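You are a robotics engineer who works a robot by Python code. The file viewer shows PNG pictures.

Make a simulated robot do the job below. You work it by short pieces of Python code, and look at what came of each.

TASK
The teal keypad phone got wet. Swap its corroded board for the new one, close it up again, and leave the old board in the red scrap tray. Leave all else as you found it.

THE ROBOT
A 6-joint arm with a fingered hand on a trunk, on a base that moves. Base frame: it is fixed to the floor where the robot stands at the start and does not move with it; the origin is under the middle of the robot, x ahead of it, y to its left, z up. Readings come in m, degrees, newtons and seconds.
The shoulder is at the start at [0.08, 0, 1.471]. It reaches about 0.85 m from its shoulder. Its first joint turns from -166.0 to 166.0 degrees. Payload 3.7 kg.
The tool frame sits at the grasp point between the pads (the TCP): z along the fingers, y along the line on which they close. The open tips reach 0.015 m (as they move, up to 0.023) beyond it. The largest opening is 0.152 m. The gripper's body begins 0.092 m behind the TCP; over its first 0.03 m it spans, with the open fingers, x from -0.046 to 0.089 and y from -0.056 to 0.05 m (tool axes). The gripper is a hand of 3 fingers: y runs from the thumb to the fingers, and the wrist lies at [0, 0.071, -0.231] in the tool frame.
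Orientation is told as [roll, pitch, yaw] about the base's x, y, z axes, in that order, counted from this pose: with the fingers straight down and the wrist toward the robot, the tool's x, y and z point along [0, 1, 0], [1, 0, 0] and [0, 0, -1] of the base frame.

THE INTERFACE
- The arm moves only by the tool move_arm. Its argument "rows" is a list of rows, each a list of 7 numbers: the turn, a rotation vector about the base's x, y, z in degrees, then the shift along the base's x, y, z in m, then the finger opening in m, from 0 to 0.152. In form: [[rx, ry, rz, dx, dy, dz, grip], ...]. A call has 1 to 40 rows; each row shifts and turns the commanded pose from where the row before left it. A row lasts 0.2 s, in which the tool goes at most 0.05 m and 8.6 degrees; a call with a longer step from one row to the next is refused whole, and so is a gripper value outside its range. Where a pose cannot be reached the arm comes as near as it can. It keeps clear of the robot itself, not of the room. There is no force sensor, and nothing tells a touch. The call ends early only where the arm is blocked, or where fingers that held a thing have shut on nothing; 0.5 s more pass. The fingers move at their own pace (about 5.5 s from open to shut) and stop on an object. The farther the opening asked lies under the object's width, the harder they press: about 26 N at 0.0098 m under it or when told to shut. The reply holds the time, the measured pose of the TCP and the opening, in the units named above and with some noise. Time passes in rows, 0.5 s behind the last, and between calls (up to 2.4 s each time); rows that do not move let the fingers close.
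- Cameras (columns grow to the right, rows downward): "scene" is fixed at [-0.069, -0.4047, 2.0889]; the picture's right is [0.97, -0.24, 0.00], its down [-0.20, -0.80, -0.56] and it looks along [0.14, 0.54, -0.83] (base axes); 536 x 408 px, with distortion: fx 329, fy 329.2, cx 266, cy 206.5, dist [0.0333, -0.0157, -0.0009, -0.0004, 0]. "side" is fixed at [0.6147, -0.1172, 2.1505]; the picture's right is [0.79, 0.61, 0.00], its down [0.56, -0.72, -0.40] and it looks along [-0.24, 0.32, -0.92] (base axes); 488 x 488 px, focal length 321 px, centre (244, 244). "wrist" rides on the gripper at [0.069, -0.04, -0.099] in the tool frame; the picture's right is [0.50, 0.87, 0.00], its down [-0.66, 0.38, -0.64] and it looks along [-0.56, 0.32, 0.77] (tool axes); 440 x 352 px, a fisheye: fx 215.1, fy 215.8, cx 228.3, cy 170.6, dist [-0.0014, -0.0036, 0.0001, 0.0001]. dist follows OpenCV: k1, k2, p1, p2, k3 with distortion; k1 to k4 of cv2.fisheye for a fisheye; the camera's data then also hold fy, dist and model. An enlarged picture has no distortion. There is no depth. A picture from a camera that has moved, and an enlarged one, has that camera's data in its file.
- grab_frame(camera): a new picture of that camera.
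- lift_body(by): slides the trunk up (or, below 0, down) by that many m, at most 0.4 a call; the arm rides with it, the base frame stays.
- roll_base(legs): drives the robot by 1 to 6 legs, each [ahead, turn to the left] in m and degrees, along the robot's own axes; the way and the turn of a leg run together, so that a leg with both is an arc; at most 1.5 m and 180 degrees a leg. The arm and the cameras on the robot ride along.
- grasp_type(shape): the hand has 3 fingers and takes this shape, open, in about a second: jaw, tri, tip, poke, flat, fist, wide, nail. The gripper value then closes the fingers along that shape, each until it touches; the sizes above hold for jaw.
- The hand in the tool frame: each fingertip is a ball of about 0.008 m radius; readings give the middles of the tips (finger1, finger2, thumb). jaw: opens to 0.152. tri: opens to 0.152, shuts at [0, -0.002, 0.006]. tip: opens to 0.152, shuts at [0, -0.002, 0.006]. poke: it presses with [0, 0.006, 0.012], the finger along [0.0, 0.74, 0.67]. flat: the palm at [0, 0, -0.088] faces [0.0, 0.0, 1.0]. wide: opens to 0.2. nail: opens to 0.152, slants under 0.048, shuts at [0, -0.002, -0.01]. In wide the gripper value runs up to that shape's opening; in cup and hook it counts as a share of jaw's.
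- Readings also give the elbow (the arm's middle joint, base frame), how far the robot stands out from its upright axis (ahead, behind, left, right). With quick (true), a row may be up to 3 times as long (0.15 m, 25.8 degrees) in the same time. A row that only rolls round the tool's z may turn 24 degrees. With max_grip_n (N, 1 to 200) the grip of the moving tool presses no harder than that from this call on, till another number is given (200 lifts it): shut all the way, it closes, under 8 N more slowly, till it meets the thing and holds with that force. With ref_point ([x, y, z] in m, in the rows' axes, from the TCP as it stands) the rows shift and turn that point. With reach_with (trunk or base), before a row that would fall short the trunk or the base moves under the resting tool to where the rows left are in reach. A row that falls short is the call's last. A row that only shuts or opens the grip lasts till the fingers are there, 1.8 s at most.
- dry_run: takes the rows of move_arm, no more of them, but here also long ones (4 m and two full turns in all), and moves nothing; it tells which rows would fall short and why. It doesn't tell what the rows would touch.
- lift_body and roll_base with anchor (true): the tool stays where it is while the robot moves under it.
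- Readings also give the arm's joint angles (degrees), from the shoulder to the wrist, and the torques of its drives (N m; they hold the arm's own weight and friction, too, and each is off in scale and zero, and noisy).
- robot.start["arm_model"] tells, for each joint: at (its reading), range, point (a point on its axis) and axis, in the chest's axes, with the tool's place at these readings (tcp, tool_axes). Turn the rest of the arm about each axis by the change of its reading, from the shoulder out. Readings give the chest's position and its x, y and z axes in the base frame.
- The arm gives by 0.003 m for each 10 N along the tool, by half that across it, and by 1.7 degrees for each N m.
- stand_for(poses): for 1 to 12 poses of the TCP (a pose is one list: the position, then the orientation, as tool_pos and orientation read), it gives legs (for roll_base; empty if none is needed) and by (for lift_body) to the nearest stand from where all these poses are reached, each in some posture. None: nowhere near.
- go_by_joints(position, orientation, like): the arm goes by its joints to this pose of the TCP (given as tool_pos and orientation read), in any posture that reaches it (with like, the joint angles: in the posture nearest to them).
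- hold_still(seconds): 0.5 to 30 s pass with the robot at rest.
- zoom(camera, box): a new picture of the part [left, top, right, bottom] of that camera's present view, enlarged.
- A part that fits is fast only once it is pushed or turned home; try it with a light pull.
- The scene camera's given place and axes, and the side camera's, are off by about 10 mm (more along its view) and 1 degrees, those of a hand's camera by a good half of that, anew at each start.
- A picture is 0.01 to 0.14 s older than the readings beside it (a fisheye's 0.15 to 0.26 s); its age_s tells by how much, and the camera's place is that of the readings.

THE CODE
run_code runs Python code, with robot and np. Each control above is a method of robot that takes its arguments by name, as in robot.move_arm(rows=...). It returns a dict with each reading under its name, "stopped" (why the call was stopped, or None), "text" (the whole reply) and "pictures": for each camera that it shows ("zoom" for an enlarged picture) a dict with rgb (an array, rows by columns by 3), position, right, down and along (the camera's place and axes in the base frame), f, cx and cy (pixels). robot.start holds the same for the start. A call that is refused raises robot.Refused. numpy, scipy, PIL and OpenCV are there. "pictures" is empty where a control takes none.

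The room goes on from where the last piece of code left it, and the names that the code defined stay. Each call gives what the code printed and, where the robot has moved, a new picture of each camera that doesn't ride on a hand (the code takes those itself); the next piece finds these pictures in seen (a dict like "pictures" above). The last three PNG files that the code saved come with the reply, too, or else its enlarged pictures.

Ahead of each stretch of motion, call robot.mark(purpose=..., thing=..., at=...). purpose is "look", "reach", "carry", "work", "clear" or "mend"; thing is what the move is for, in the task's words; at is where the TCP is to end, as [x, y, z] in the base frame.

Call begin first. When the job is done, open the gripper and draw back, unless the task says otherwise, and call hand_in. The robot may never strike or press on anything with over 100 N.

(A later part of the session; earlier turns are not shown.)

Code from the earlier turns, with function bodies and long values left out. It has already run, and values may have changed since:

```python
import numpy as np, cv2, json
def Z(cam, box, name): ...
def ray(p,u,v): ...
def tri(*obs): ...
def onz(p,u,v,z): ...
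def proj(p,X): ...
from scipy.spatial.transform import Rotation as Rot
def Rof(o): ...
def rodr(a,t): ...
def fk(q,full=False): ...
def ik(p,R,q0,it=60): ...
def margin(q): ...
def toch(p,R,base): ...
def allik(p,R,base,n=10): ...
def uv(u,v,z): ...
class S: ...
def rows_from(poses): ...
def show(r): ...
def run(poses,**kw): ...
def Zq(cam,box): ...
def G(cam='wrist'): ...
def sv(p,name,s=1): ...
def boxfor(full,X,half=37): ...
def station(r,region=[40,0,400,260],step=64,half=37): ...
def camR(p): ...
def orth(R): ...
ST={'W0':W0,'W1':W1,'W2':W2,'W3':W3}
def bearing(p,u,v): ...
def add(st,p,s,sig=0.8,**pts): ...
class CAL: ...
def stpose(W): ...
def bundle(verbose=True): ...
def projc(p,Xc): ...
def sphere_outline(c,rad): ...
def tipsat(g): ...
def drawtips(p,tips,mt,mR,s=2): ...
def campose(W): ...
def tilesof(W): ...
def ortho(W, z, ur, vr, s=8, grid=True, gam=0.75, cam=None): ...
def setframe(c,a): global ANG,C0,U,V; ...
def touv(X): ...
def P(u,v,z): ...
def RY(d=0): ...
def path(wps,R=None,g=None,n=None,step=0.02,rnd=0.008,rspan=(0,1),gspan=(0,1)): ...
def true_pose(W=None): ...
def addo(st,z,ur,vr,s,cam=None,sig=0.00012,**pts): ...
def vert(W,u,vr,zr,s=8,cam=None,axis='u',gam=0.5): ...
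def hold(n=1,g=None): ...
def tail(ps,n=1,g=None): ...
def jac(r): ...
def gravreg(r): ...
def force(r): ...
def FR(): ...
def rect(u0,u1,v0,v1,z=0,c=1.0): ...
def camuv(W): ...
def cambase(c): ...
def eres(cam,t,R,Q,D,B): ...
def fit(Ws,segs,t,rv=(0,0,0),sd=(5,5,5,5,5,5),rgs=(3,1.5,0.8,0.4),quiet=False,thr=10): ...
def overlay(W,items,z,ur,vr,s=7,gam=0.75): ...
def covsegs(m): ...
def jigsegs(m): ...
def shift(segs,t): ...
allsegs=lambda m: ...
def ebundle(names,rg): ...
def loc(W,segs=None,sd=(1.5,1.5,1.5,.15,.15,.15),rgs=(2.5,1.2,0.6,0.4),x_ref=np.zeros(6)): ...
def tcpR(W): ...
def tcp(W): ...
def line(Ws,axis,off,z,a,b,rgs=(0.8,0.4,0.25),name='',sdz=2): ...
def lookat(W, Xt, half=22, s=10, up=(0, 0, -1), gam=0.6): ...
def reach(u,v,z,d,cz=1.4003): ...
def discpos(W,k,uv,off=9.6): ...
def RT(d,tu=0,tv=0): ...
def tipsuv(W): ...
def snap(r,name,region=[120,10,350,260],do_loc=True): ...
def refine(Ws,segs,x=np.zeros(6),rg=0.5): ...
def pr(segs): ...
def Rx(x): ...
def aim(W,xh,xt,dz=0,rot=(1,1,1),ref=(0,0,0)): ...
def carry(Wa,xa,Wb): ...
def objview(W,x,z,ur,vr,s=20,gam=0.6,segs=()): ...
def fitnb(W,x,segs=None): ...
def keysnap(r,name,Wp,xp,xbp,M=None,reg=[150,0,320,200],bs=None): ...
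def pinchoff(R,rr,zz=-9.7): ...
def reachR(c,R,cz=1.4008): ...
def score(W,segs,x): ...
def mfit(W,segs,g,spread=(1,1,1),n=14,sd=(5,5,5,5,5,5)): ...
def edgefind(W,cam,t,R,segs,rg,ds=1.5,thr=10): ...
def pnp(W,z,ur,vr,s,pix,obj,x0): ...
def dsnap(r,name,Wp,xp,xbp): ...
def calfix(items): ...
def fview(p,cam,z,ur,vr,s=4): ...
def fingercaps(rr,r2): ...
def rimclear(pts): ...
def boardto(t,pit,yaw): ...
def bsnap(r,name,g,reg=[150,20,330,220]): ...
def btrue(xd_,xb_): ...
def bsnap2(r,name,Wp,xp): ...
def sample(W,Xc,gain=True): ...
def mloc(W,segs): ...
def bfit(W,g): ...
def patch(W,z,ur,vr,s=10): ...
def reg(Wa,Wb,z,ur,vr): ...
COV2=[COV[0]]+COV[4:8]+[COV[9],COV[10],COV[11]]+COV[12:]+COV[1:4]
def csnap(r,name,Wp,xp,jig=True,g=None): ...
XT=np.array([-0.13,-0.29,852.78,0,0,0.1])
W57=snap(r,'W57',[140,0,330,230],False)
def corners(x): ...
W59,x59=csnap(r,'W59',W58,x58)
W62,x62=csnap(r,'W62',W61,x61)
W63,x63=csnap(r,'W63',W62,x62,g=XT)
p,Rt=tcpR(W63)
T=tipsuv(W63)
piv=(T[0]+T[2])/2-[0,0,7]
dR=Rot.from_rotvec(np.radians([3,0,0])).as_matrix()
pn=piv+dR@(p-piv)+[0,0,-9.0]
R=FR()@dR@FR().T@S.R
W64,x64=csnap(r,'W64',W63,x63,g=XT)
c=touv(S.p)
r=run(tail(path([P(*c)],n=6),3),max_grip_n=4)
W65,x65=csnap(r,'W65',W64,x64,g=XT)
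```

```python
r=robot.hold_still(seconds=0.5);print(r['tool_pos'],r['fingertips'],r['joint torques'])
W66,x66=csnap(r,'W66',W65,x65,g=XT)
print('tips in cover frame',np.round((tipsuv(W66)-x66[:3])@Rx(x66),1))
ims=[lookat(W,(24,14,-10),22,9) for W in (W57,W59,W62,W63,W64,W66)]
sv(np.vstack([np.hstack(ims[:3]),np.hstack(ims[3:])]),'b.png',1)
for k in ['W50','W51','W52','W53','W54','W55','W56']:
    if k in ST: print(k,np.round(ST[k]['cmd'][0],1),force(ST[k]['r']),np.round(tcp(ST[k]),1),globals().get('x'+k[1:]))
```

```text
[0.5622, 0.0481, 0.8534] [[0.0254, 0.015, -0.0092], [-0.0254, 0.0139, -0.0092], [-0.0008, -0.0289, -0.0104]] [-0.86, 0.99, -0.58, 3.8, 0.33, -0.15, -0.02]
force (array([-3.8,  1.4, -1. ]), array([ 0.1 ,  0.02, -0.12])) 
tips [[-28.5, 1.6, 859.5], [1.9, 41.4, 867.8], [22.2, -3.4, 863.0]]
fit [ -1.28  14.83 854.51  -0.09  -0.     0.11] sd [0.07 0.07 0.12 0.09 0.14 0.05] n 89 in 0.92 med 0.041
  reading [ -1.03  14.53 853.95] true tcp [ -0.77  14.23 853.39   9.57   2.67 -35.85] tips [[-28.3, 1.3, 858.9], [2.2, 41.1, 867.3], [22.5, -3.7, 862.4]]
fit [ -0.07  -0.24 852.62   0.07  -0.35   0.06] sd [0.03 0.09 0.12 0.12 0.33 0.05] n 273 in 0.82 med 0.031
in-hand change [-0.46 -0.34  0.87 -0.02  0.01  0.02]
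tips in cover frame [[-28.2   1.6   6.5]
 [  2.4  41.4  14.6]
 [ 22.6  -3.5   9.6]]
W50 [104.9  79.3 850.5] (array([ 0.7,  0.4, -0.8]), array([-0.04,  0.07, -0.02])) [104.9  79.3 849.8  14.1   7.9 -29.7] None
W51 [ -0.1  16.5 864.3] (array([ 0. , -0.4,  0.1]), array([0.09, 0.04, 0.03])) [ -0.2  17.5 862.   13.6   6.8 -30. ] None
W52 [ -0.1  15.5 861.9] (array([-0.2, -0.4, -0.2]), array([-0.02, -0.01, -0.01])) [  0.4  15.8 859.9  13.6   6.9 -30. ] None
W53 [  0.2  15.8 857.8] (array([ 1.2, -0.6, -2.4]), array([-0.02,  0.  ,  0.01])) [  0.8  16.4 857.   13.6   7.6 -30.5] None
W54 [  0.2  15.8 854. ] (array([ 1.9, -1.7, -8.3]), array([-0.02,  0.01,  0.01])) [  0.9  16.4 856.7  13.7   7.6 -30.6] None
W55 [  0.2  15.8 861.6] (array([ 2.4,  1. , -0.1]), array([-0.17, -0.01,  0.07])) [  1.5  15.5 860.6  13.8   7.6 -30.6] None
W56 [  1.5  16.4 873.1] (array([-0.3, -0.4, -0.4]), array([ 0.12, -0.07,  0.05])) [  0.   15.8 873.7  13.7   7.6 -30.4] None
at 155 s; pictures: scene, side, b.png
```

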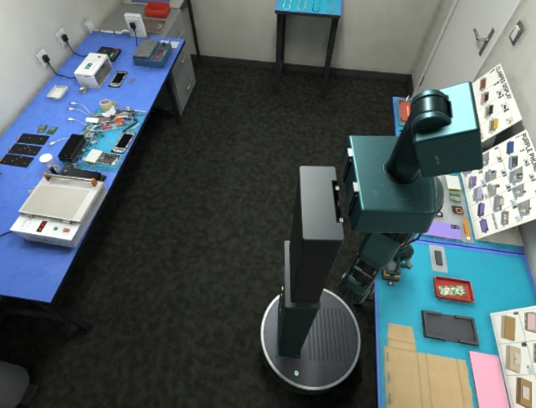

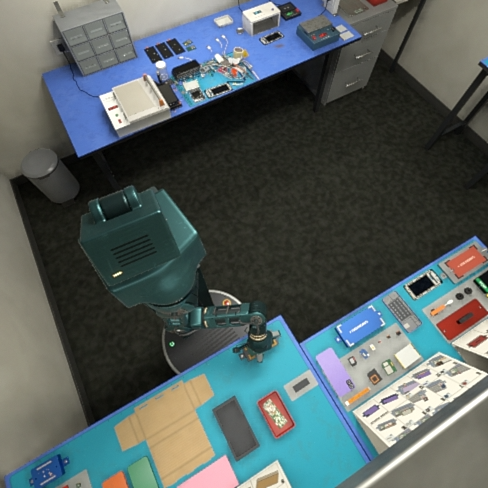

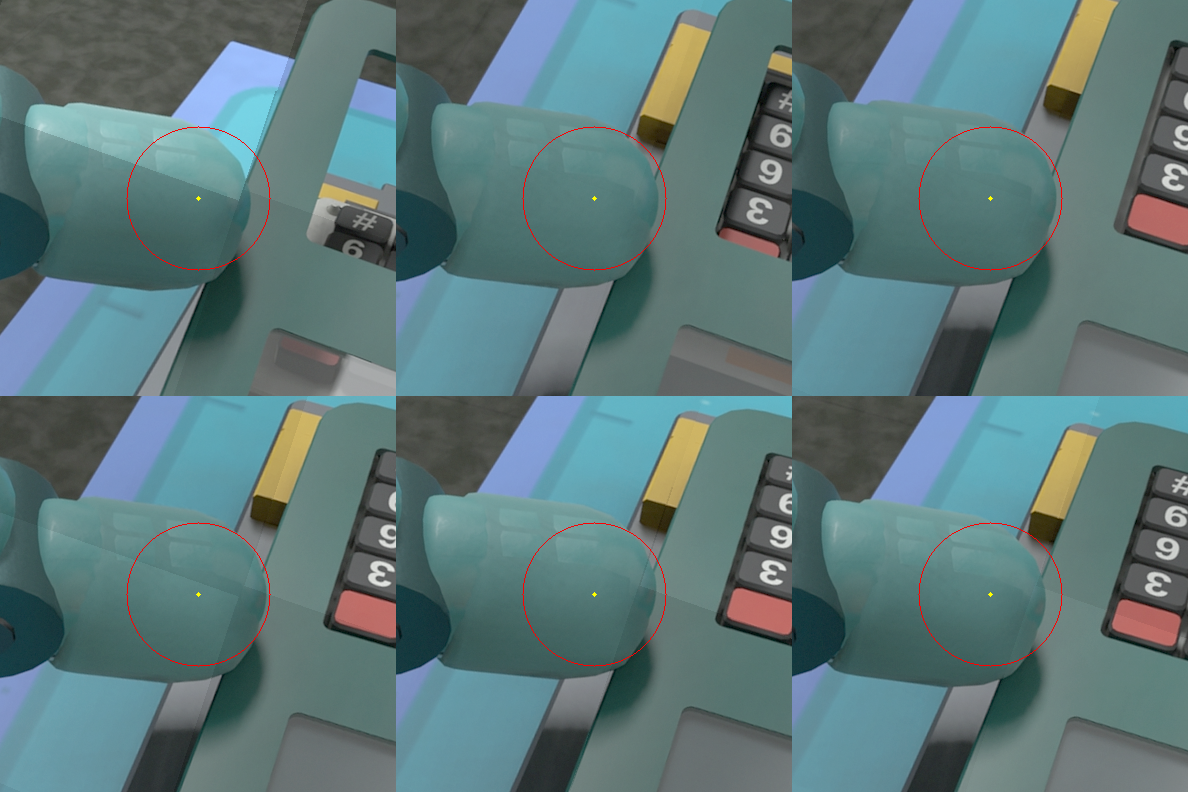

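```python
c=touv(S.p)+[-2.0,-0.8,0.2]
robot.mark(purpose='clear',thing='front cover of the teal phone',at=P(*c).tolist())
r=run(tail(path([P(*c)],n=4),3))
W67,x67=csnap(r,'W67',W66,x66,g=XT)
print(corners(x67));print('tips in cover frame',np.round((tipsuv(W67)-x67[:3])@Rx(x67),1))
sv(overlay(W67,[(COV2,XT)],853,(-45,45),(-70,80),s=6),'a.png')
sv(lookat(W67,(18,-10,3),55,9),'b.png',1)
```

```text
stopped None
clock 157.1
tool_pos [0.5599, 0.0485, 0.8532]
orientation [-9.4, -2.6, 121.3]
grip_width 0.04
fingertips [[0.0241, 0.0143, -0.01], [-0.0254, 0.0139, -0.0092], [0.0004, -0.0277, -0.01]]
joint angles [-55.3, -15.7, 0.0, 117.9, -38.8, -98.1, -84.2]
joint torques [-0.79, 0.5, -1.0, 3.43, 0.41, -0.26, -0.03]
robot x, y, heading [0.2622, -0.0358, -14.6]
chest position [0.2644, -0.034, 1.4004]
cmd [0.5606 0.0484 0.8525] err mm [-0.6686  0.0952  0.7   ]
force (array([-3.9,  1.1, -2.1]), array([ 0.11,  0.02, -0.15])) 
tips [[-28.1, 2.1, 860.2], [1.1, 41.4, 867.5], [19.7, -3.6, 862.2]]
fit [ -1.12  15.49 854.77   0.03  -0.01   0.12] sd [0.06 0.07 0.13 0.1  0.15 0.04] n 89 in 0.9 med 0.03
  reading [ -1.86  14.51 853.67] true tcp [ -2.61  13.53 852.57   9.42   2.59 -35.92] tips [[-28.9, 1.2, 859.1], [0.4, 40.4, 866.4], [19.0, -4.6, 861.1]]
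fit [ -0.03  -0.19 852.51  -0.09  -0.36   0.01] sd [0.03 0.1  0.12 0.11 0.31 0.05] n 264 in 0.82 med 0.03
in-hand change [ 1.89  0.75  0.67  0.01 -0.04  0.02]
[[-22.8 -53.4 845.1]
 [ 22.8 -53.4 845.3]
 [-22.8  53.  844.9]
 [ 22.8  53.  845.2]]
tips in cover frame [[-28.8   1.4   6.8]
 [  0.5  40.6  14. ]
 [ 19.1  -4.4   8.5]]
at 157 s; pictures: scene, side, a.png, b.png
```

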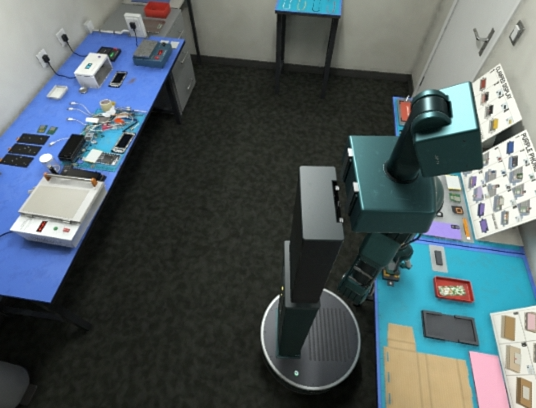

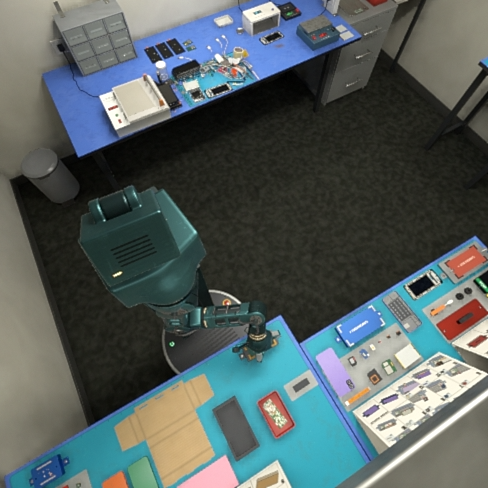

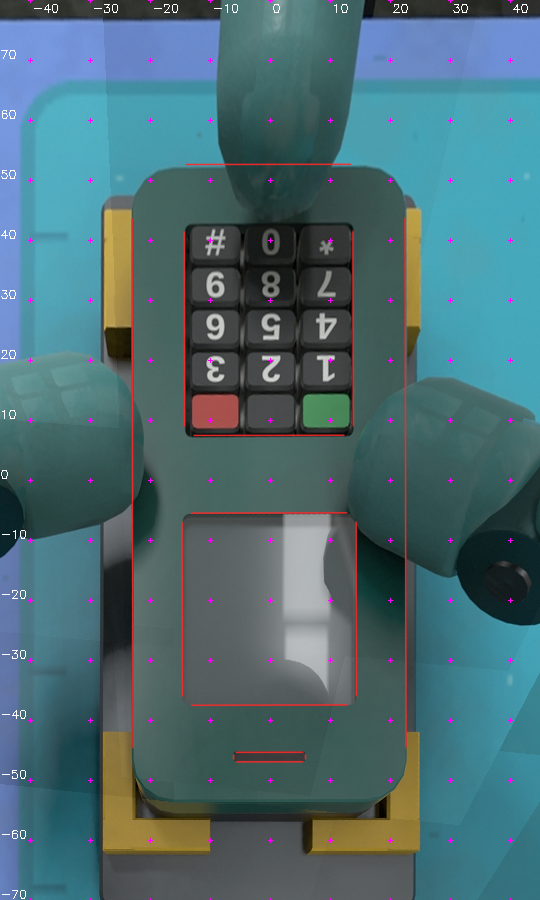

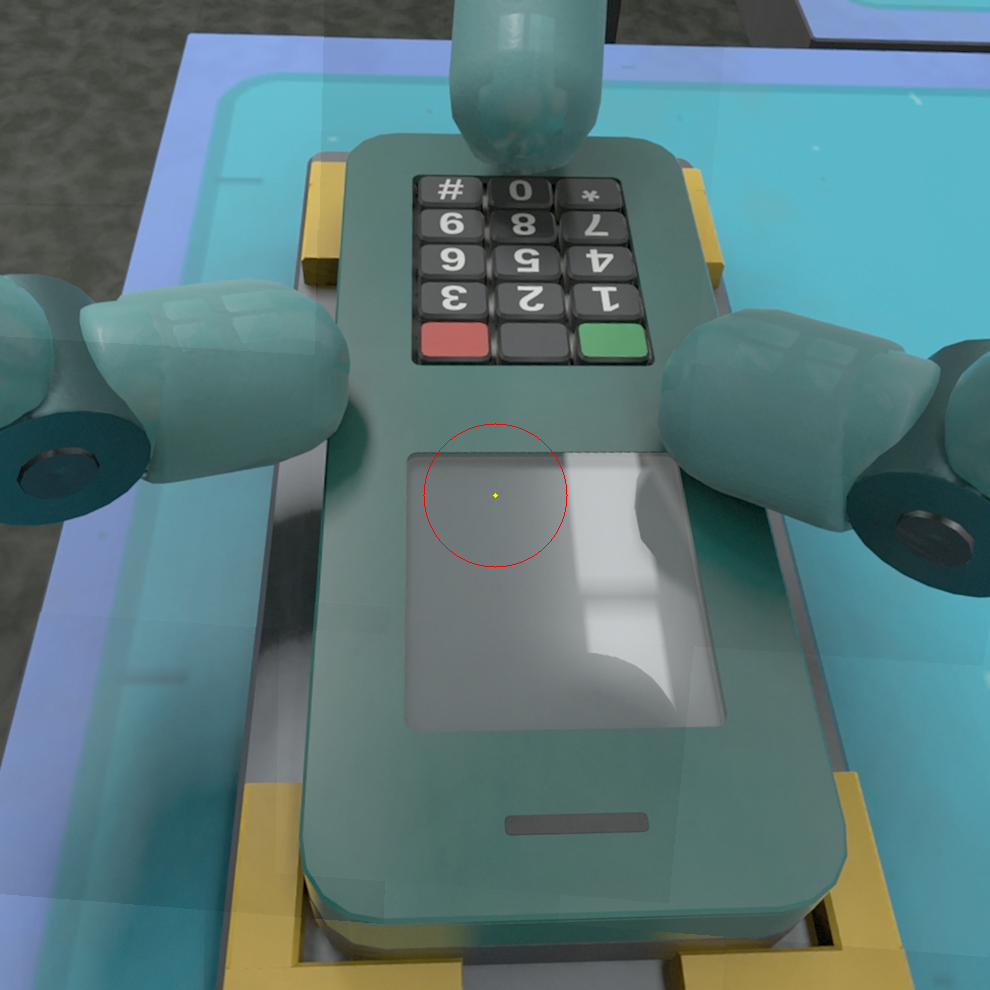

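```python
c=touv(S.p)
ps=[(P(*(c+[0,0,-1.0])),S.R,0.041),(P(*(c+[0,0,-1.0])),S.R,0.041),(P(*(c+[-0.5,0.4,-1.0])),S.R,0.0442),(P(*(c+[-1.0,0.8,-1.0])),S.R,0.0442)]
r=run(tail(ps,3),max_grip_n=12)
W68,x68=csnap(r,'W68',W67,x67,g=XT)
print(corners(x68));print('tips in cover frame',np.round((tipsuv(W68)-x68[:3])@Rx(x68),1))
sv(overlay(W68,[(COV2,XT)],853,(-45,45),(-70,80),s=6),'a.png')
sv(lookat(W68,(18,-10,3),55,9),'b.png',1)
```

```text
stopped None
clock 158.6
tool_pos [0.5616, 0.0477, 0.8513]
orientation [-9.5, -2.5, 121.4]
grip_width 0.0434
fingertips [[0.0252, 0.0149, -0.0103], [-0.0258, 0.0151, -0.009], [-0.0003, -0.0315, -0.0101]]
joint angles [-55.3, -15.6, 0.0, 117.6, -39.0, -97.9, -84.1]
joint torques [-1.68, -0.61, -0.74, 3.84, 1.03, -0.61, -0.13]
robot x, y, heading [0.2623, -0.0358, -14.6]
chest position [0.2655, -0.0336, 1.3992]
cmd [0.56   0.0495 0.8515] err mm [ 1.6431 -1.8298 -0.2   ]
force (array([-8.4,  0.6,  0.2]), array([ 0.25, -0.11, -0.17])) 
tips [[-28.1, 1.7, 860.0], [1.5, 42.6, 867.2], [24.4, -5.1, 862.1]]
fit [ -0.09  15.14 854.8   -0.01  -0.01   0.13] sd [0.06 0.07 0.13 0.1  0.15 0.04] n 89 in 0.88 med 0.034
  reading [ -0.68  14.67 853.42] true tcp [ -1.27  14.21 852.04   9.57   2.44 -35.91] tips [[-28.7, 1.3, 858.6], [1.0, 42.1, 865.8], [23.8, -5.6, 860.7]]
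fit [ -0.06  -0.24 852.58  -0.1   -0.54   0.03] sd [0.03 0.1  0.12 0.12 0.33 0.05] n 270 in 0.82 med 0.039
in-hand change [-1.37 -0.74  0.61 -0.05  0.03  0.01]
[[-22.8 -53.5 845.1]
 [ 22.8 -53.4 845.5]
 [-22.8  52.9 844.9]
 [ 22.8  53.  845.3]]
tips in cover frame [[-28.6   1.5   6.3]
 [  1.2  42.3  13.3]
 [ 23.9  -5.4   7.9]]
at 159 s; pictures: scene, side, a.png, b.png
```

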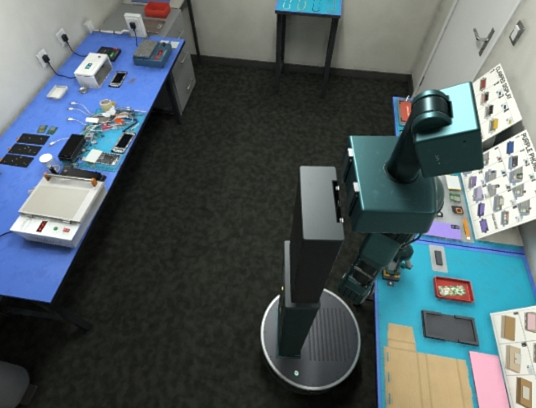

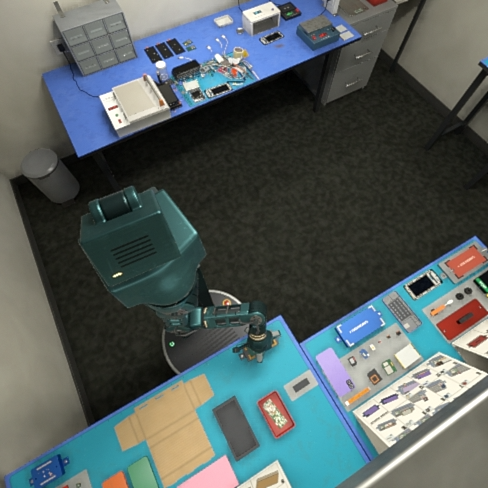

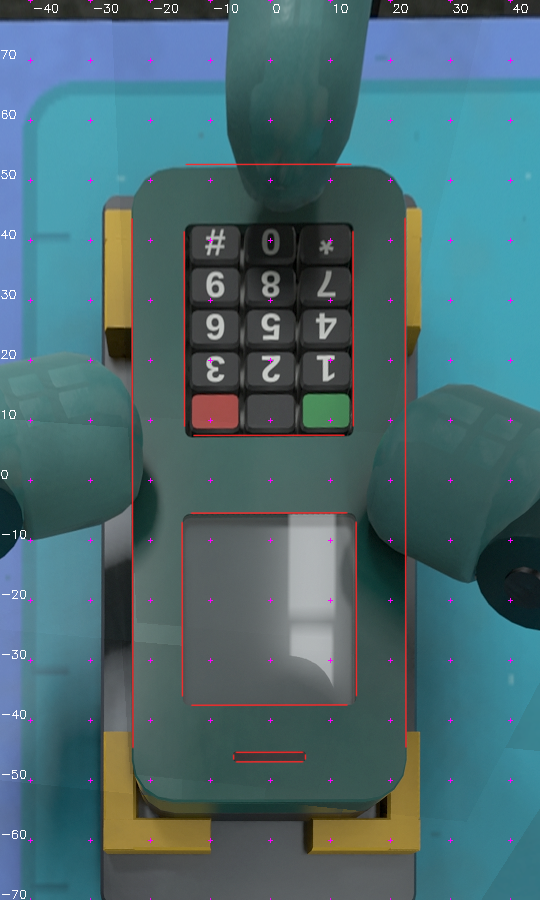

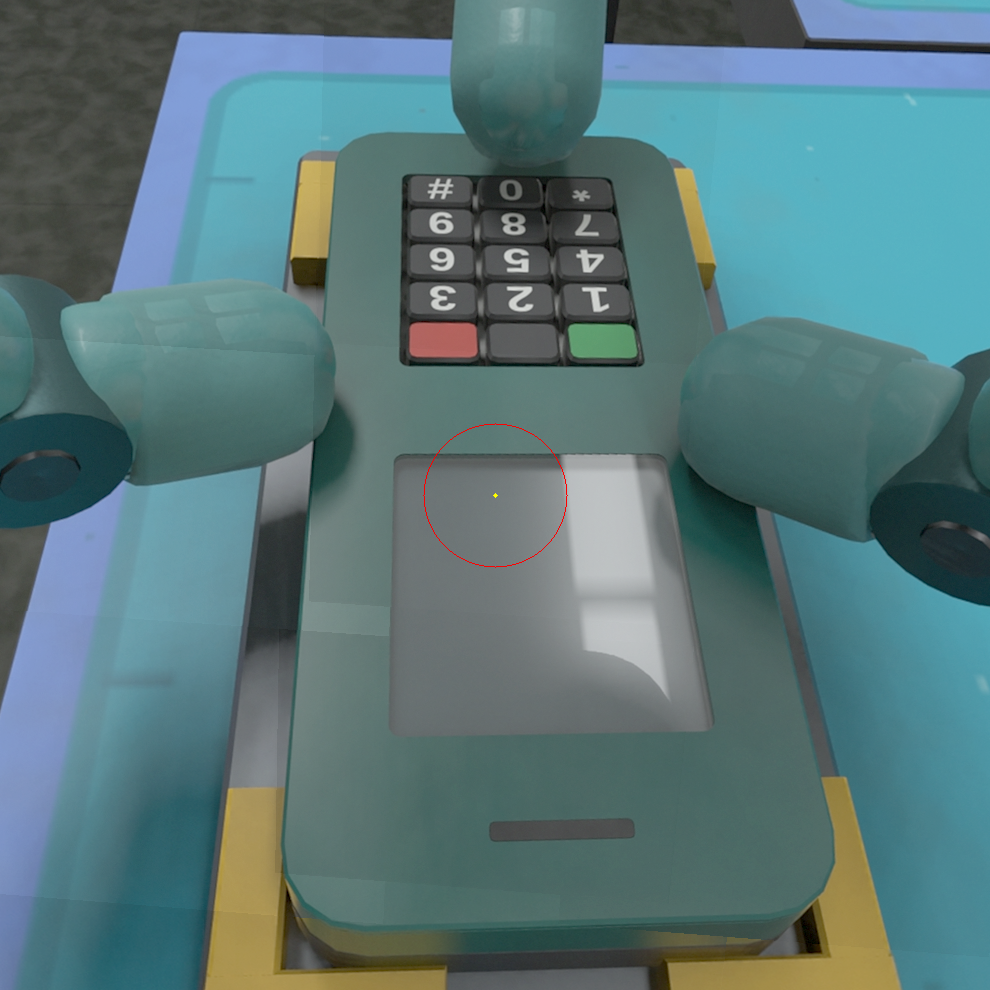

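```python
p,Rt=tcpR(W68);piv=np.array([-22.5,1.5,851.3])
dR=Rot.from_rotvec(np.radians([2,0,-4])).as_matrix()
pn=piv+dR@(p-piv)+[-2.5,0,-0.3]
c=touv(S.p)+pn-p;R=FR()@dR@FR().T@S.R
print(c)
robot.mark(purpose='clear',thing='front cover of the teal phone',at=P(*c).tolist())
r=run(tail(path([P(*c)],R,n=5),3),max_grip_n=22)
W69,x69=csnap(r,'W69',W68,x68,g=XT)
print(corners(x69));print('tips in cover frame',np.round((tipsuv(W69)-x69[:3])@Rx(x69),1))
sv(overlay(W69,[(COV2,XT)],853,(-45,45),(-70,80),s=6),'a.png')
sv(lookat(W69,(18,-10,3),55,9),'b.png',1)
```

```text
[ -5.0151  13.3876 851.6169]
stopped None
clock 160.7
tool_pos [0.5613, 0.047, 0.8526]
orientation [-11.4, -3.4, 117.9]
grip_width 0.0425
fingertips [[0.0255, 0.0136, -0.0103], [-0.0258, 0.0151, -0.009], [-0.0003, -0.0315, -0.0101]]
joint angles [-55.3, -16.5, 0.0, 118.5, -38.6, -98.5, -80.0]
joint torques [-1.79, -0.84, -0.8, 2.96, 2.52, -0.98, -0.25]
robot x, y, heading [0.2623, -0.0358, -14.6]
chest position [0.2656, -0.035, 1.4001]
cmd [0.5578 0.0488 0.8516] err mm [ 3.478  -1.7509  0.9831]
force (array([-12.4,   2.8,  -2.3]), array([ 0.23,  0.19, -0.35])) 
tips [[-29.0, -0.2, 860.3], [2.2, 39.6, 869.2], [22.1, -9.2, 862.5]]
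fit [ -1.92  12.21 855.6    0.    -0.02   0.16] sd [0.06 0.07 0.11 0.09 0.13 0.05] n 88 in 0.95 med 0.042
  reading [ -1.64  12.35 854.41] true tcp [ -1.36  12.48 853.21  11.39   3.4  -39.31] tips [[-28.8, -0.0, 859.1], [2.5, 39.7, 868.0], [22.4, -9.1, 861.3]]
fit [ -0.06  -0.2  852.65   0.04  -0.49  -0.01] sd [0.03 0.11 0.12 0.12 0.3  0.05] n 266 in 0.87 med 0.026
in-hand change [ 0.97  1.83 -0.6  -1.87  0.39  3.46]
[[-22.8 -53.4 845. ]
 [ 22.8 -53.4 845.4]
 [-22.8  53.  845.1]
 [ 22.8  53.  845.5]]
tips in cover frame [[-28.7   0.2   6.7]
 [  2.7  39.9  15.3]
 [ 22.5  -8.9   8.5]]
at 161 s; pictures: scene, side, a.png, b.png
```

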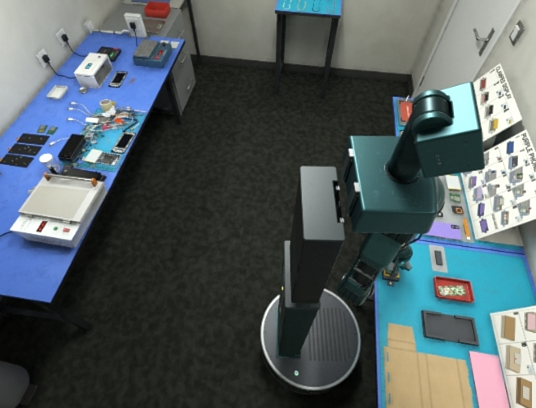

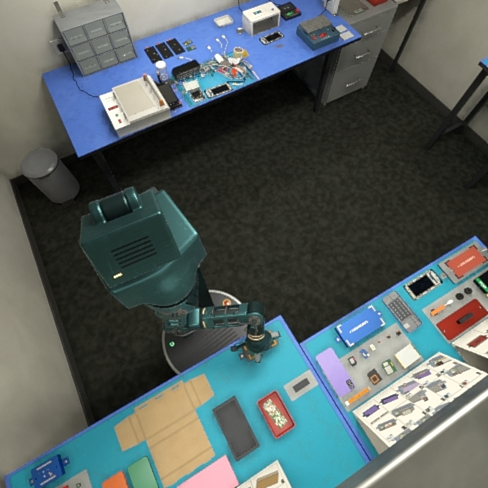

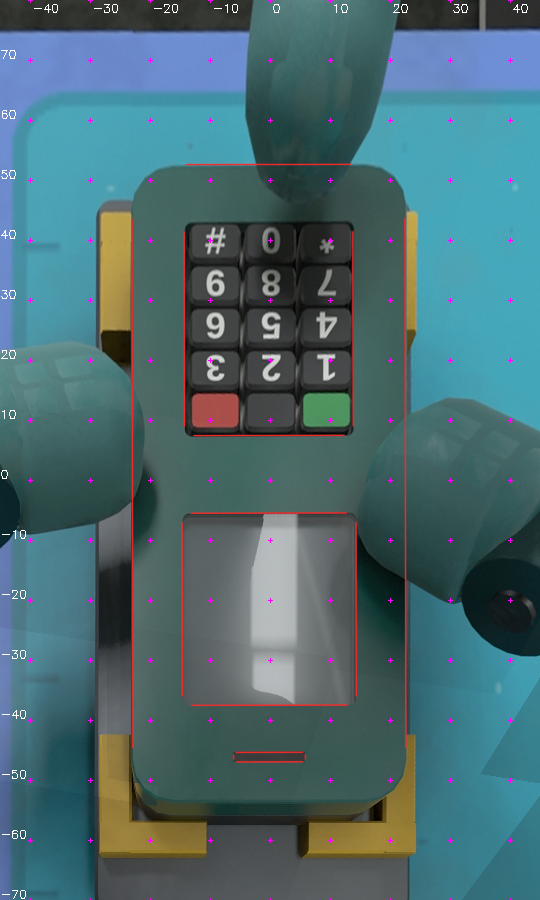

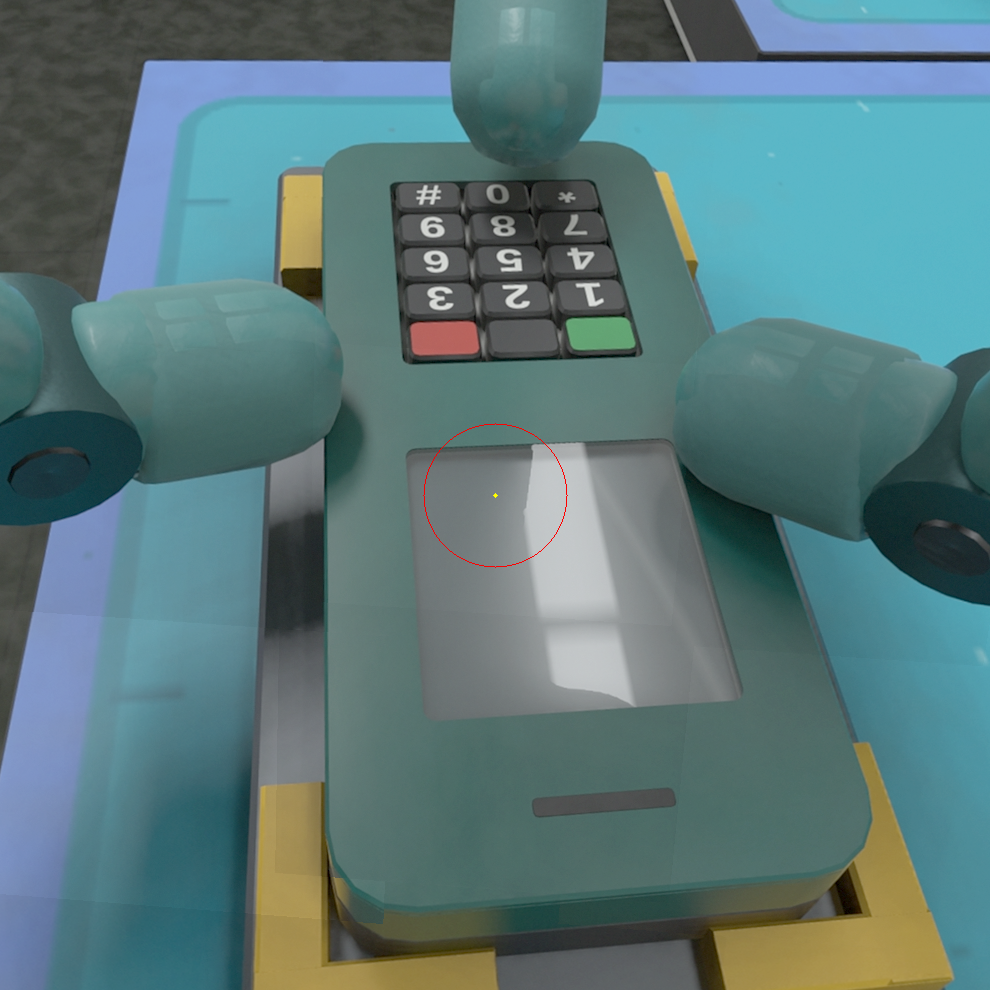

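```python
D=[]
for k,W in ST.items():
    rr=W['r']
    if rr.get('shape')=='nail':
        T=1e3*np.array(rr['fingertips']);D.append((rr['grip_width'],k,np.round(np.hypot(T[:,0],T[:,1]),1).tolist(),np.round(T[:,2],1).tolist()))
for d in sorted(D):print(d)
z=robot.zoom(camera='scene',box=[372,243,412,283]);sv(z['pictures']['zoom']['rgb'],'a.png',1.5)
sv(np.hstack([lookat(W69,(25,14,-10),20,14,gam=0.5),lookat(W69,(-26,15,-9),20,14,gam=0.5)]),'b.png')
```

```text
(0.0178, 'W14', [24.3, 0.6, 23.1], [-9.8, -15.1, -9.5])
(0.0178, 'W15', [24.3, 0.6, 23.1], [-9.8, -15.1, -9.5])
(0.0178, 'W17', [24.3, 0.6, 21.8], [-9.8, -15.1, -9.1])
(0.0178, 'W18', [24.3, 0.6, 21.8], [-9.8, -15.1, -9.1])
(0.0179, 'W16', [24.3, 0.6, 21.8], [-9.8, -15.1, -9.1])
(0.0182, 'W13', [24.3, 0.6, 23.1], [-9.8, -15.1, -9.5])
(0.0184, 'W19', [24.3, 0.6, 23.2], [-9.8, -15.1, -9.8])
(0.0219, 'W26', [28.7, 0.8, 25.1], [-9.1, -15.1, -8.5])
(0.022, 'W27', [28.7, 0.8, 25.1], [-9.1, -15.1, -8.5])
(0.0221, 'W28', [28.7, 0.8, 24.3], [-9.1, -15.1, -9.9])
(0.0222, 'W25', [28.7, 0.8, 24.1], [-9.1, -15.1, -9.6])
(0.0228, 'W24', [28.5, 0.8, 25.8], [-10.9, -15.1, -10.8])
(0.0229, 'W23', [28.5, 0.8, 25.8], [-10.0, -15.1, -10.8])
(0.0367, 'W33', [30.7, 18.8, 28.5], [-9.4, -14.7, -8.6])
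(0.0367, 'W34', [30.7, 18.8, 28.5], [-9.4, -14.7, -8.6])
(0.038, 'W32', [30.7, 22.9, 28.5], [-9.4, -11.9, -8.6])
(0.0398, 'W65', [29.3, 29.0, 28.9], [-9.3, -9.2, -10.4])
(0.04, 'W67', [28.0, 29.0, 27.7], [-10.0, -9.2, -10.0])
(0.0404, 'W59', [28.7, 29.0, 28.8], [-9.0, -9.2, -9.5])
(0.0405, 'W58', [28.8, 29.0, 28.8], [-8.2, -9.2, -9.5])
(0.0405, 'W61', [28.6, 29.0, 28.8], [-10.6, -9.2, -9.5])
(0.0405, 'W62', [28.6, 29.0, 28.8], [-10.6, -9.2, -9.5])
(0.0405, 'W63', [27.8, 29.0, 28.8], [-9.8, -9.2, -9.5])
(0.0408, 'W60', [28.6, 29.0, 28.8], [-10.1, -9.2, -9.5])
(0.0409, 'W66', [29.5, 29.0, 28.9], [-9.2, -9.2, -10.4])
(0.0413, 'W57', [30.2, 29.0, 28.8], [-9.7, -9.2, -9.5])
(0.0417, 'W38', [28.6, 17.0, 30.3], [-9.4, -14.9, -9.0])
(0.0417, 'W39', [28.6, 17.0, 29.6], [-9.4, -14.9, -10.3])
(0.0417, 'W40', [28.6, 17.0, 29.2], [-9.4, -14.9, -8.9])
(0.0417, 'W42', [29.0, 17.0, 31.4], [-10.2, -14.9, -8.5])
(0.0418, 'W41', [27.9, 17.0, 31.4], [-10.1, -14.9, -8.5])
(0.0424, 'W64', [29.2, 29.0, 28.2], [-11.4, -9.2, -10.5])
(0.0425, 'W69', [28.9, 29.9, 31.5], [-10.3, -9.0, -10.1])
(0.0434, 'W68', [29.3, 29.9, 31.5], [-10.3, -9.0, -10.1])
(0.0458, 'W55', [34.5, 19.9, 32.0], [-8.1, -14.0, -9.4])
(0.0461, 'W52', [33.7, 22.9, 32.7], [-5.2, -11.4, -5.4])
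(0.0461, 'W53', [33.7, 22.9, 32.7], [-5.2, -11.4, -5.4])
(0.0462, 'W54', [33.7, 22.9, 32.7], [-5.2, -11.4, -5.4])
(0.0463, 'W49', [33.3, 22.9, 33.7], [-6.9, -11.4, -5.7])
(0.0463, 'W50', [32.7, 22.9, 33.7], [-6.6, -11.4, -5.7])
(0.0463, 'W51', [32.7, 22.9, 33.7], [-6.6, -11.4, -5.7])
(0.0474, 'W56', [31.4, 27.6, 28.5], [-8.2, -9.7, -10.0])
(0.0477, 'W12', [30.7, 31.4, 30.9], [-10.4, -9.4, -9.5])
(0.0478, 'W35', [32.0, 30.3, 31.9], [-10.7, -10.0, -10.9])
(0.0481, 'W21', [32.3, 31.2, 32.5], [-10.0, -10.6, -9.4])
(0.0481, 'W22', [32.3, 31.2, 32.5], [-10.0, -10.6, -9.4])
(0.0485, 'W31', [32.8, 30.8, 31.7], [-10.0, -10.0, -9.3])
(0.0486, 'W29', [41.2, 22.1, 34.6], [-0.1, -11.1, -7.8])
(0.049, 'W36', [32.0, 32.5, 31.9], [-10.7, -10.0, -10.9])
(0.049, 'W37', [32.0, 32.5, 31.9], [-10.7, -10.0, -10.9])
(0.0497, 'W20', [36.0, 27.7, 33.7], [-5.2, -10.2, -10.1])
(0.0516, 'W30', [36.0, 30.8, 31.7], [-4.8, -10.0, -9.3])
(0.0544, 'W43', [43.8, 34.7, 34.4], [-2.0, -5.8, -6.9])
(0.055, 'W44', [35.7, 34.7, 34.4], [-6.2, -5.8, -6.9])
(0.0569, 'W48', [36.5, 35.7, 35.5], [-4.0, -4.9, -4.4])
(0.0594, 'W11', [35.7, 36.3, 35.9], [-2.5, -2.0, -1.8])
(0.0736, 'W10', [43.7, 43.9, 46.1], [6.0, 5.6, 6.2])
at 161 s; pictures: a.png, b.png
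```

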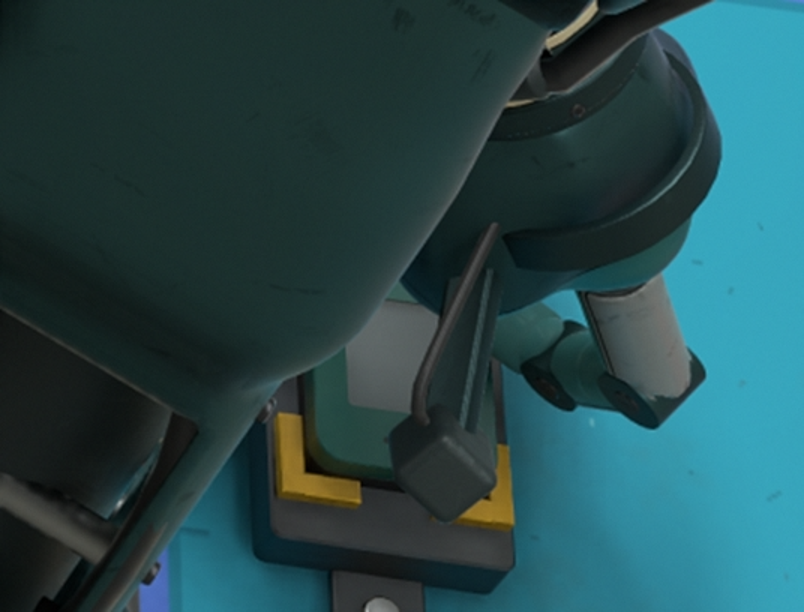

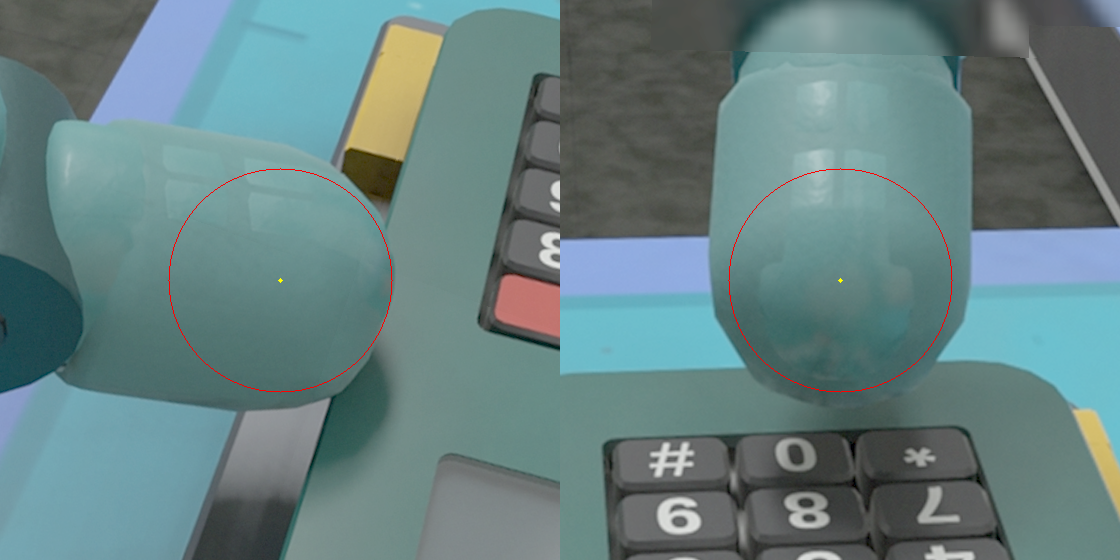

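```python
GG=[0.0442,0.048,0.051,0.054,0.057,0.060,0.072];RR_=[30.6,32,33.2,34.4,35.6,36.8,43.5];ZZ=[-9.9,-10,-8.2,-6.4,-4.4,-2.3,5.8]
def f1(g):
    rr=np.interp(g,GG,RR_);return np.array([.866*rr,.5*rr,np.interp(g,GG,ZZ)])
c0=touv(S.p);R0=FR().T@S.R;tip0=c0+R0@f1(0.0442)
ps=[]
for i,g in enumerate([0.0475,0.0508,0.0541,0.0574]):
    t=(i+1)/4;Rn=Rot.from_rotvec(np.radians([0,-1.5*t,0])).as_matrix()@R0
    c=tip0+[0,0,-1.5*min(1,2*t)]-Rn@f1(g);ps.append((P(*c),FR()@Rn,g));print(c.round(1))
robot.mark(purpose='clear',thing='front cover of the teal phone',at=P(*c).tolist())
r=run(tail(ps,3))
W70,x70=csnap(r,'W70',W69,x69,g=XT)
print(corners(x70));print('tips in cover frame',np.round((tipsuv(W70)-x70[:3])@Rx(x70),1))
sv(overlay(W70,[(COV2,XT)],853,(-45,45),(-70,80),s=6),'a.png')
sv(lookat(W70,(18,-10,3),55,9),'b.png',1)
```

```text
[ -3.8  13.8 851.2]
[ -2.7  13.9 852.4]
[ -1.7  13.9 854.8]
[ -0.7  13.9 857.4]
stopped None
clock 162.6
tool_pos [0.5663, 0.0452, 0.8623]
orientation [-12.5, -1.9, 118.0]
grip_width 0.0563
fingertips [[0.0294, 0.0164, -0.0042], [-0.0325, 0.0194, -0.0033], [-0.0002, -0.0369, -0.0042]]
joint angles [-55.9, -16.3, 0.0, 119.7, -40.4, -99.1, -80.2]
joint torques [-2.78, -2.57, -0.77, 1.45, 3.65, -1.67, -0.59]
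robot x, y, heading [0.2623, -0.0358, -14.6]
chest position [0.2655, -0.0354, 1.4003]
cmd [0.562  0.0475 0.8574] err mm [ 4.2579 -2.3434  4.9405]
force (array([-17.2,   2.8,  -5.9]), array([ 0.2 ,  0.18, -0.38])) 
tips [[-27.3, 1.3, 860.7], [9.0, 49.9, 873.3], [32.4, -10.2, 865.2]]
fit [  3.8   14.03 863.25  -0.09  -0.03   0.1 ] sd [0.08 0.08 0.13 0.1  0.14 0.04] n 89 in 0.96 med 0.032
  reading [  4.15  13.8  862.41] true tcp [   4.5    13.56  861.57    0.7     2.13 -179.75] tips [[-27.0, 1.1, 859.9], [9.4, 49.6, 872.6], [32.7, -10.4, 864.4]]
fit [ -0.02  -0.31 852.72  -0.15  -0.63  -0.01] sd [0.03 0.09 0.12 0.09 0.31 0.05] n 285 in 0.91 med 0.044
in-hand change [-5.82 -1.2  -8.32 -0.26  1.59  0.06]
[[-22.8 -53.5 845.2]
 [ 22.8 -53.5 845.7]
 [-22.7  52.9 844.9]
 [ 22.9  52.9 845.4]]
tips in cover frame [[-26.9   1.4   7.5]
 [  9.6  49.9  19.9]
 [ 32.8 -10.1  11.3]]
at 163 s; pictures: scene, side, a.png, b.png
```

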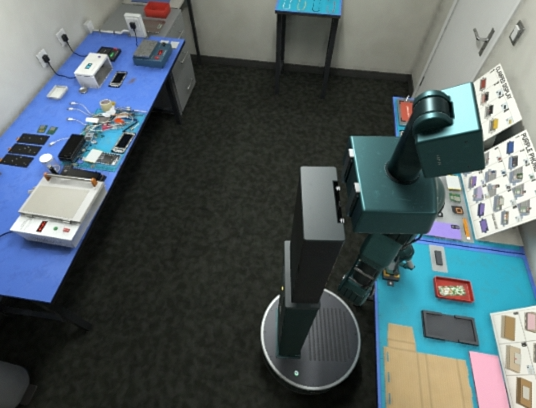

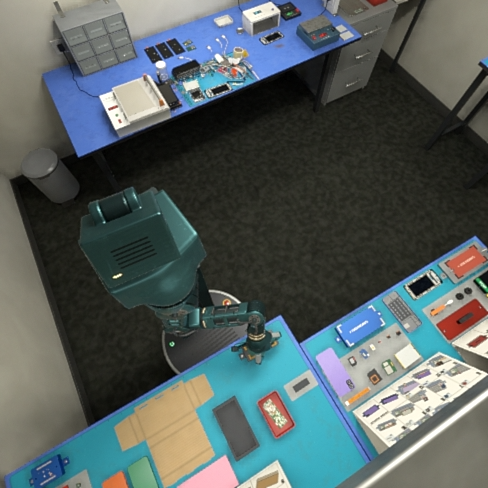

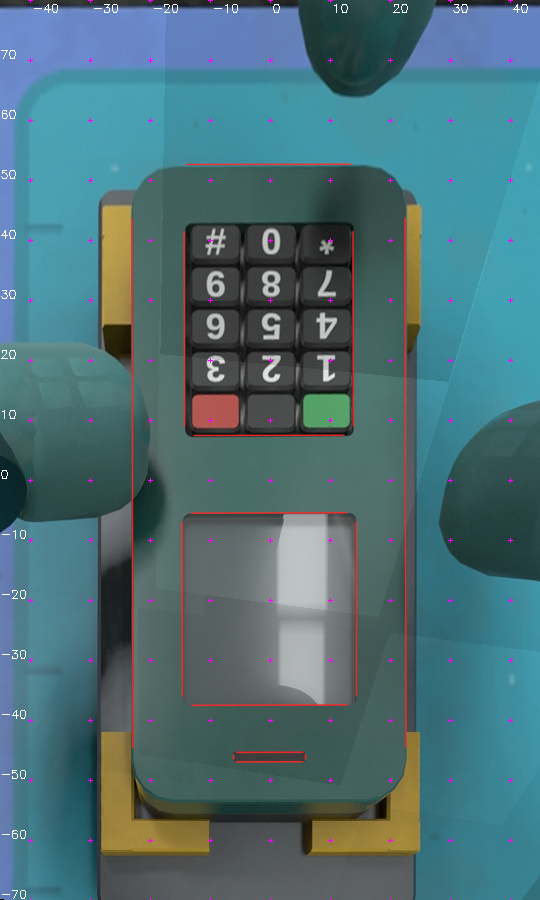

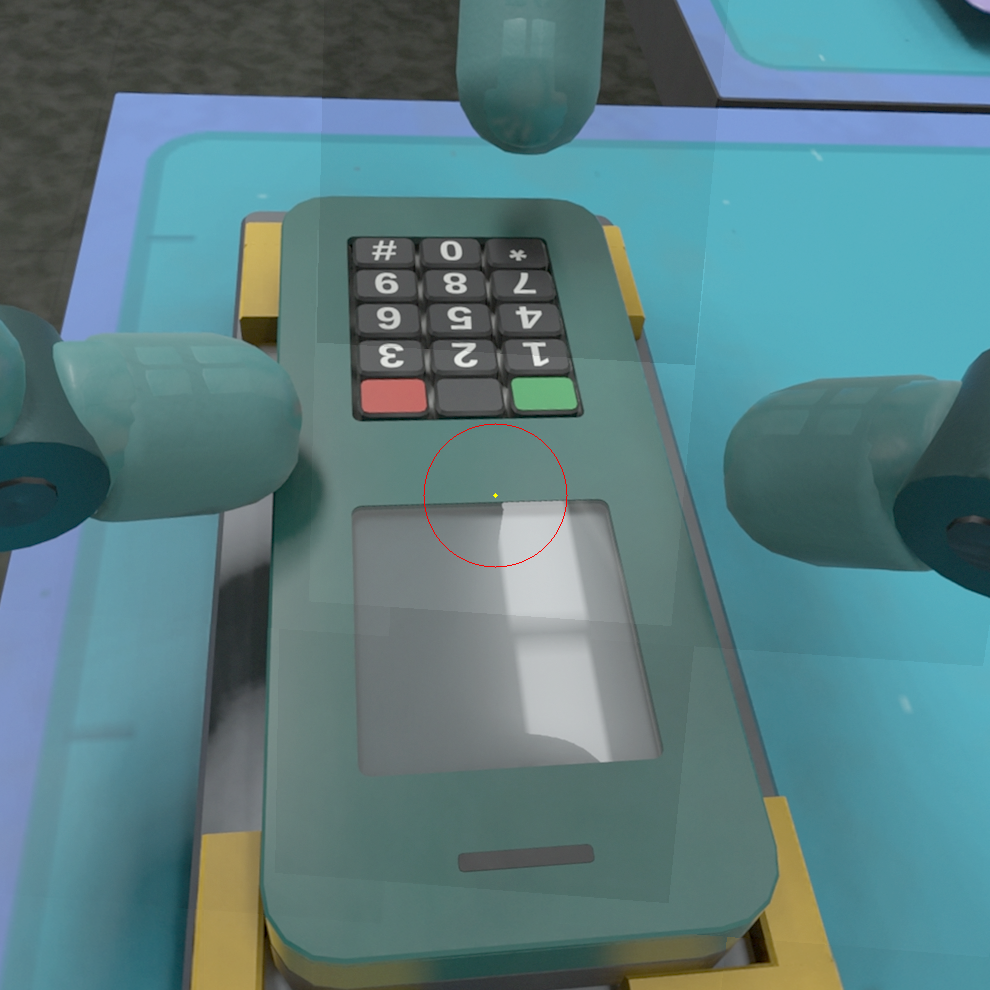

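```python
c0=touv(S.p);R0=FR().T@S.R;tip0=c0+R0@f1(0.0574)
ps=[]
for i,g in enumerate([0.061,0.0647,0.0683,0.072]):
    t=(i+1)/4
    c=tip0+[2.5*t,0.5*t,1.2*t]-R0@f1(g);ps.append((P(*c),S.R,g));print(c.round(1))
robot.mark(purpose='clear',thing='front cover of the teal phone',at=P(*c).tolist())
r=run(tail(ps,3))
W71,x71=csnap(r,'W71',W70,x70,g=XT)
print(corners(x71));print('tips in cover frame',np.round((tipsuv(W71)-x71[:3])@Rx(x71),1))
sv(overlay(W71,[(COV2,XT)],853,(-45,45),(-70,80),s=6),'a.png')
sv(lookat(W71,(18,-10,10),60,8),'b.png',1)
```

```text
[  1.2  14.1 860.4]
[  3.5  14.4 863.4]
[  5.8  14.6 866.4]
[  8.1  14.9 869.5]
stopped None
clock 164.4
tool_pos [0.5741, 0.0419, 0.8733]
orientation [-13.3, -2.3, 117.9]
grip_width 0.0715
fingertips [[0.0346, 0.0205, 0.0055], [-0.0389, 0.0216, 0.0071], [0.0001, -0.0441, 0.006]]
joint angles [-53.9, -15.8, 0.0, 121.7, -40.2, -99.4, -82.7]
joint torques [-2.71, -3.57, -0.73, 1.16, 2.99, -1.81, -0.72]
robot x, y, heading [0.2622, -0.0358, -14.6]
chest position [0.2651, -0.0351, 1.4002]
cmd [0.5705 0.0451 0.8695] err mm [ 3.6245 -3.2163  3.8133]
force (array([-15.7,   1.1,  -6.4]), array([ 0.2 ,  0.04, -0.23])) 
tips [[-24.6, 2.2, 862.1], [20.6, 58.1, 877.3], [46.9, -12.8, 866.9]]
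fit [ 12.64  13.44 876.04  -0.02  -0.01   0.11] sd [0.11 0.08 0.14 0.11 0.15 0.04] n 90 in 0.91 med 0.023
  reading [ 12.22  13.97 874.5 ] true tcp [  11.79   14.5   872.96    0.08    0.93 -179.92] tips [[-25.0, 2.8, 860.5], [20.3, 58.7, 875.8], [46.5, -12.4, 865.4]]
fit [ -0.09  -0.09 852.41  -0.25  -0.32  -0.03] sd [0.03 0.08 0.11 0.1  0.32 0.05] n 279 in 0.85 med 0.025
in-hand change [ -7.38  -0.83 -11.52  -0.72   0.6    0.12]
[[-22.9 -53.3 845.1]
 [ 22.7 -53.3 845.4]
 [-22.8  53.1 844.7]
 [ 22.8  53.1 844.9]]
tips in cover frame [[-24.9   2.8   8.2]
 [ 20.5  58.7  23.5]
 [ 46.7 -12.3  12.7]]
at 164 s; pictures: scene, side, a.png, b.png
```

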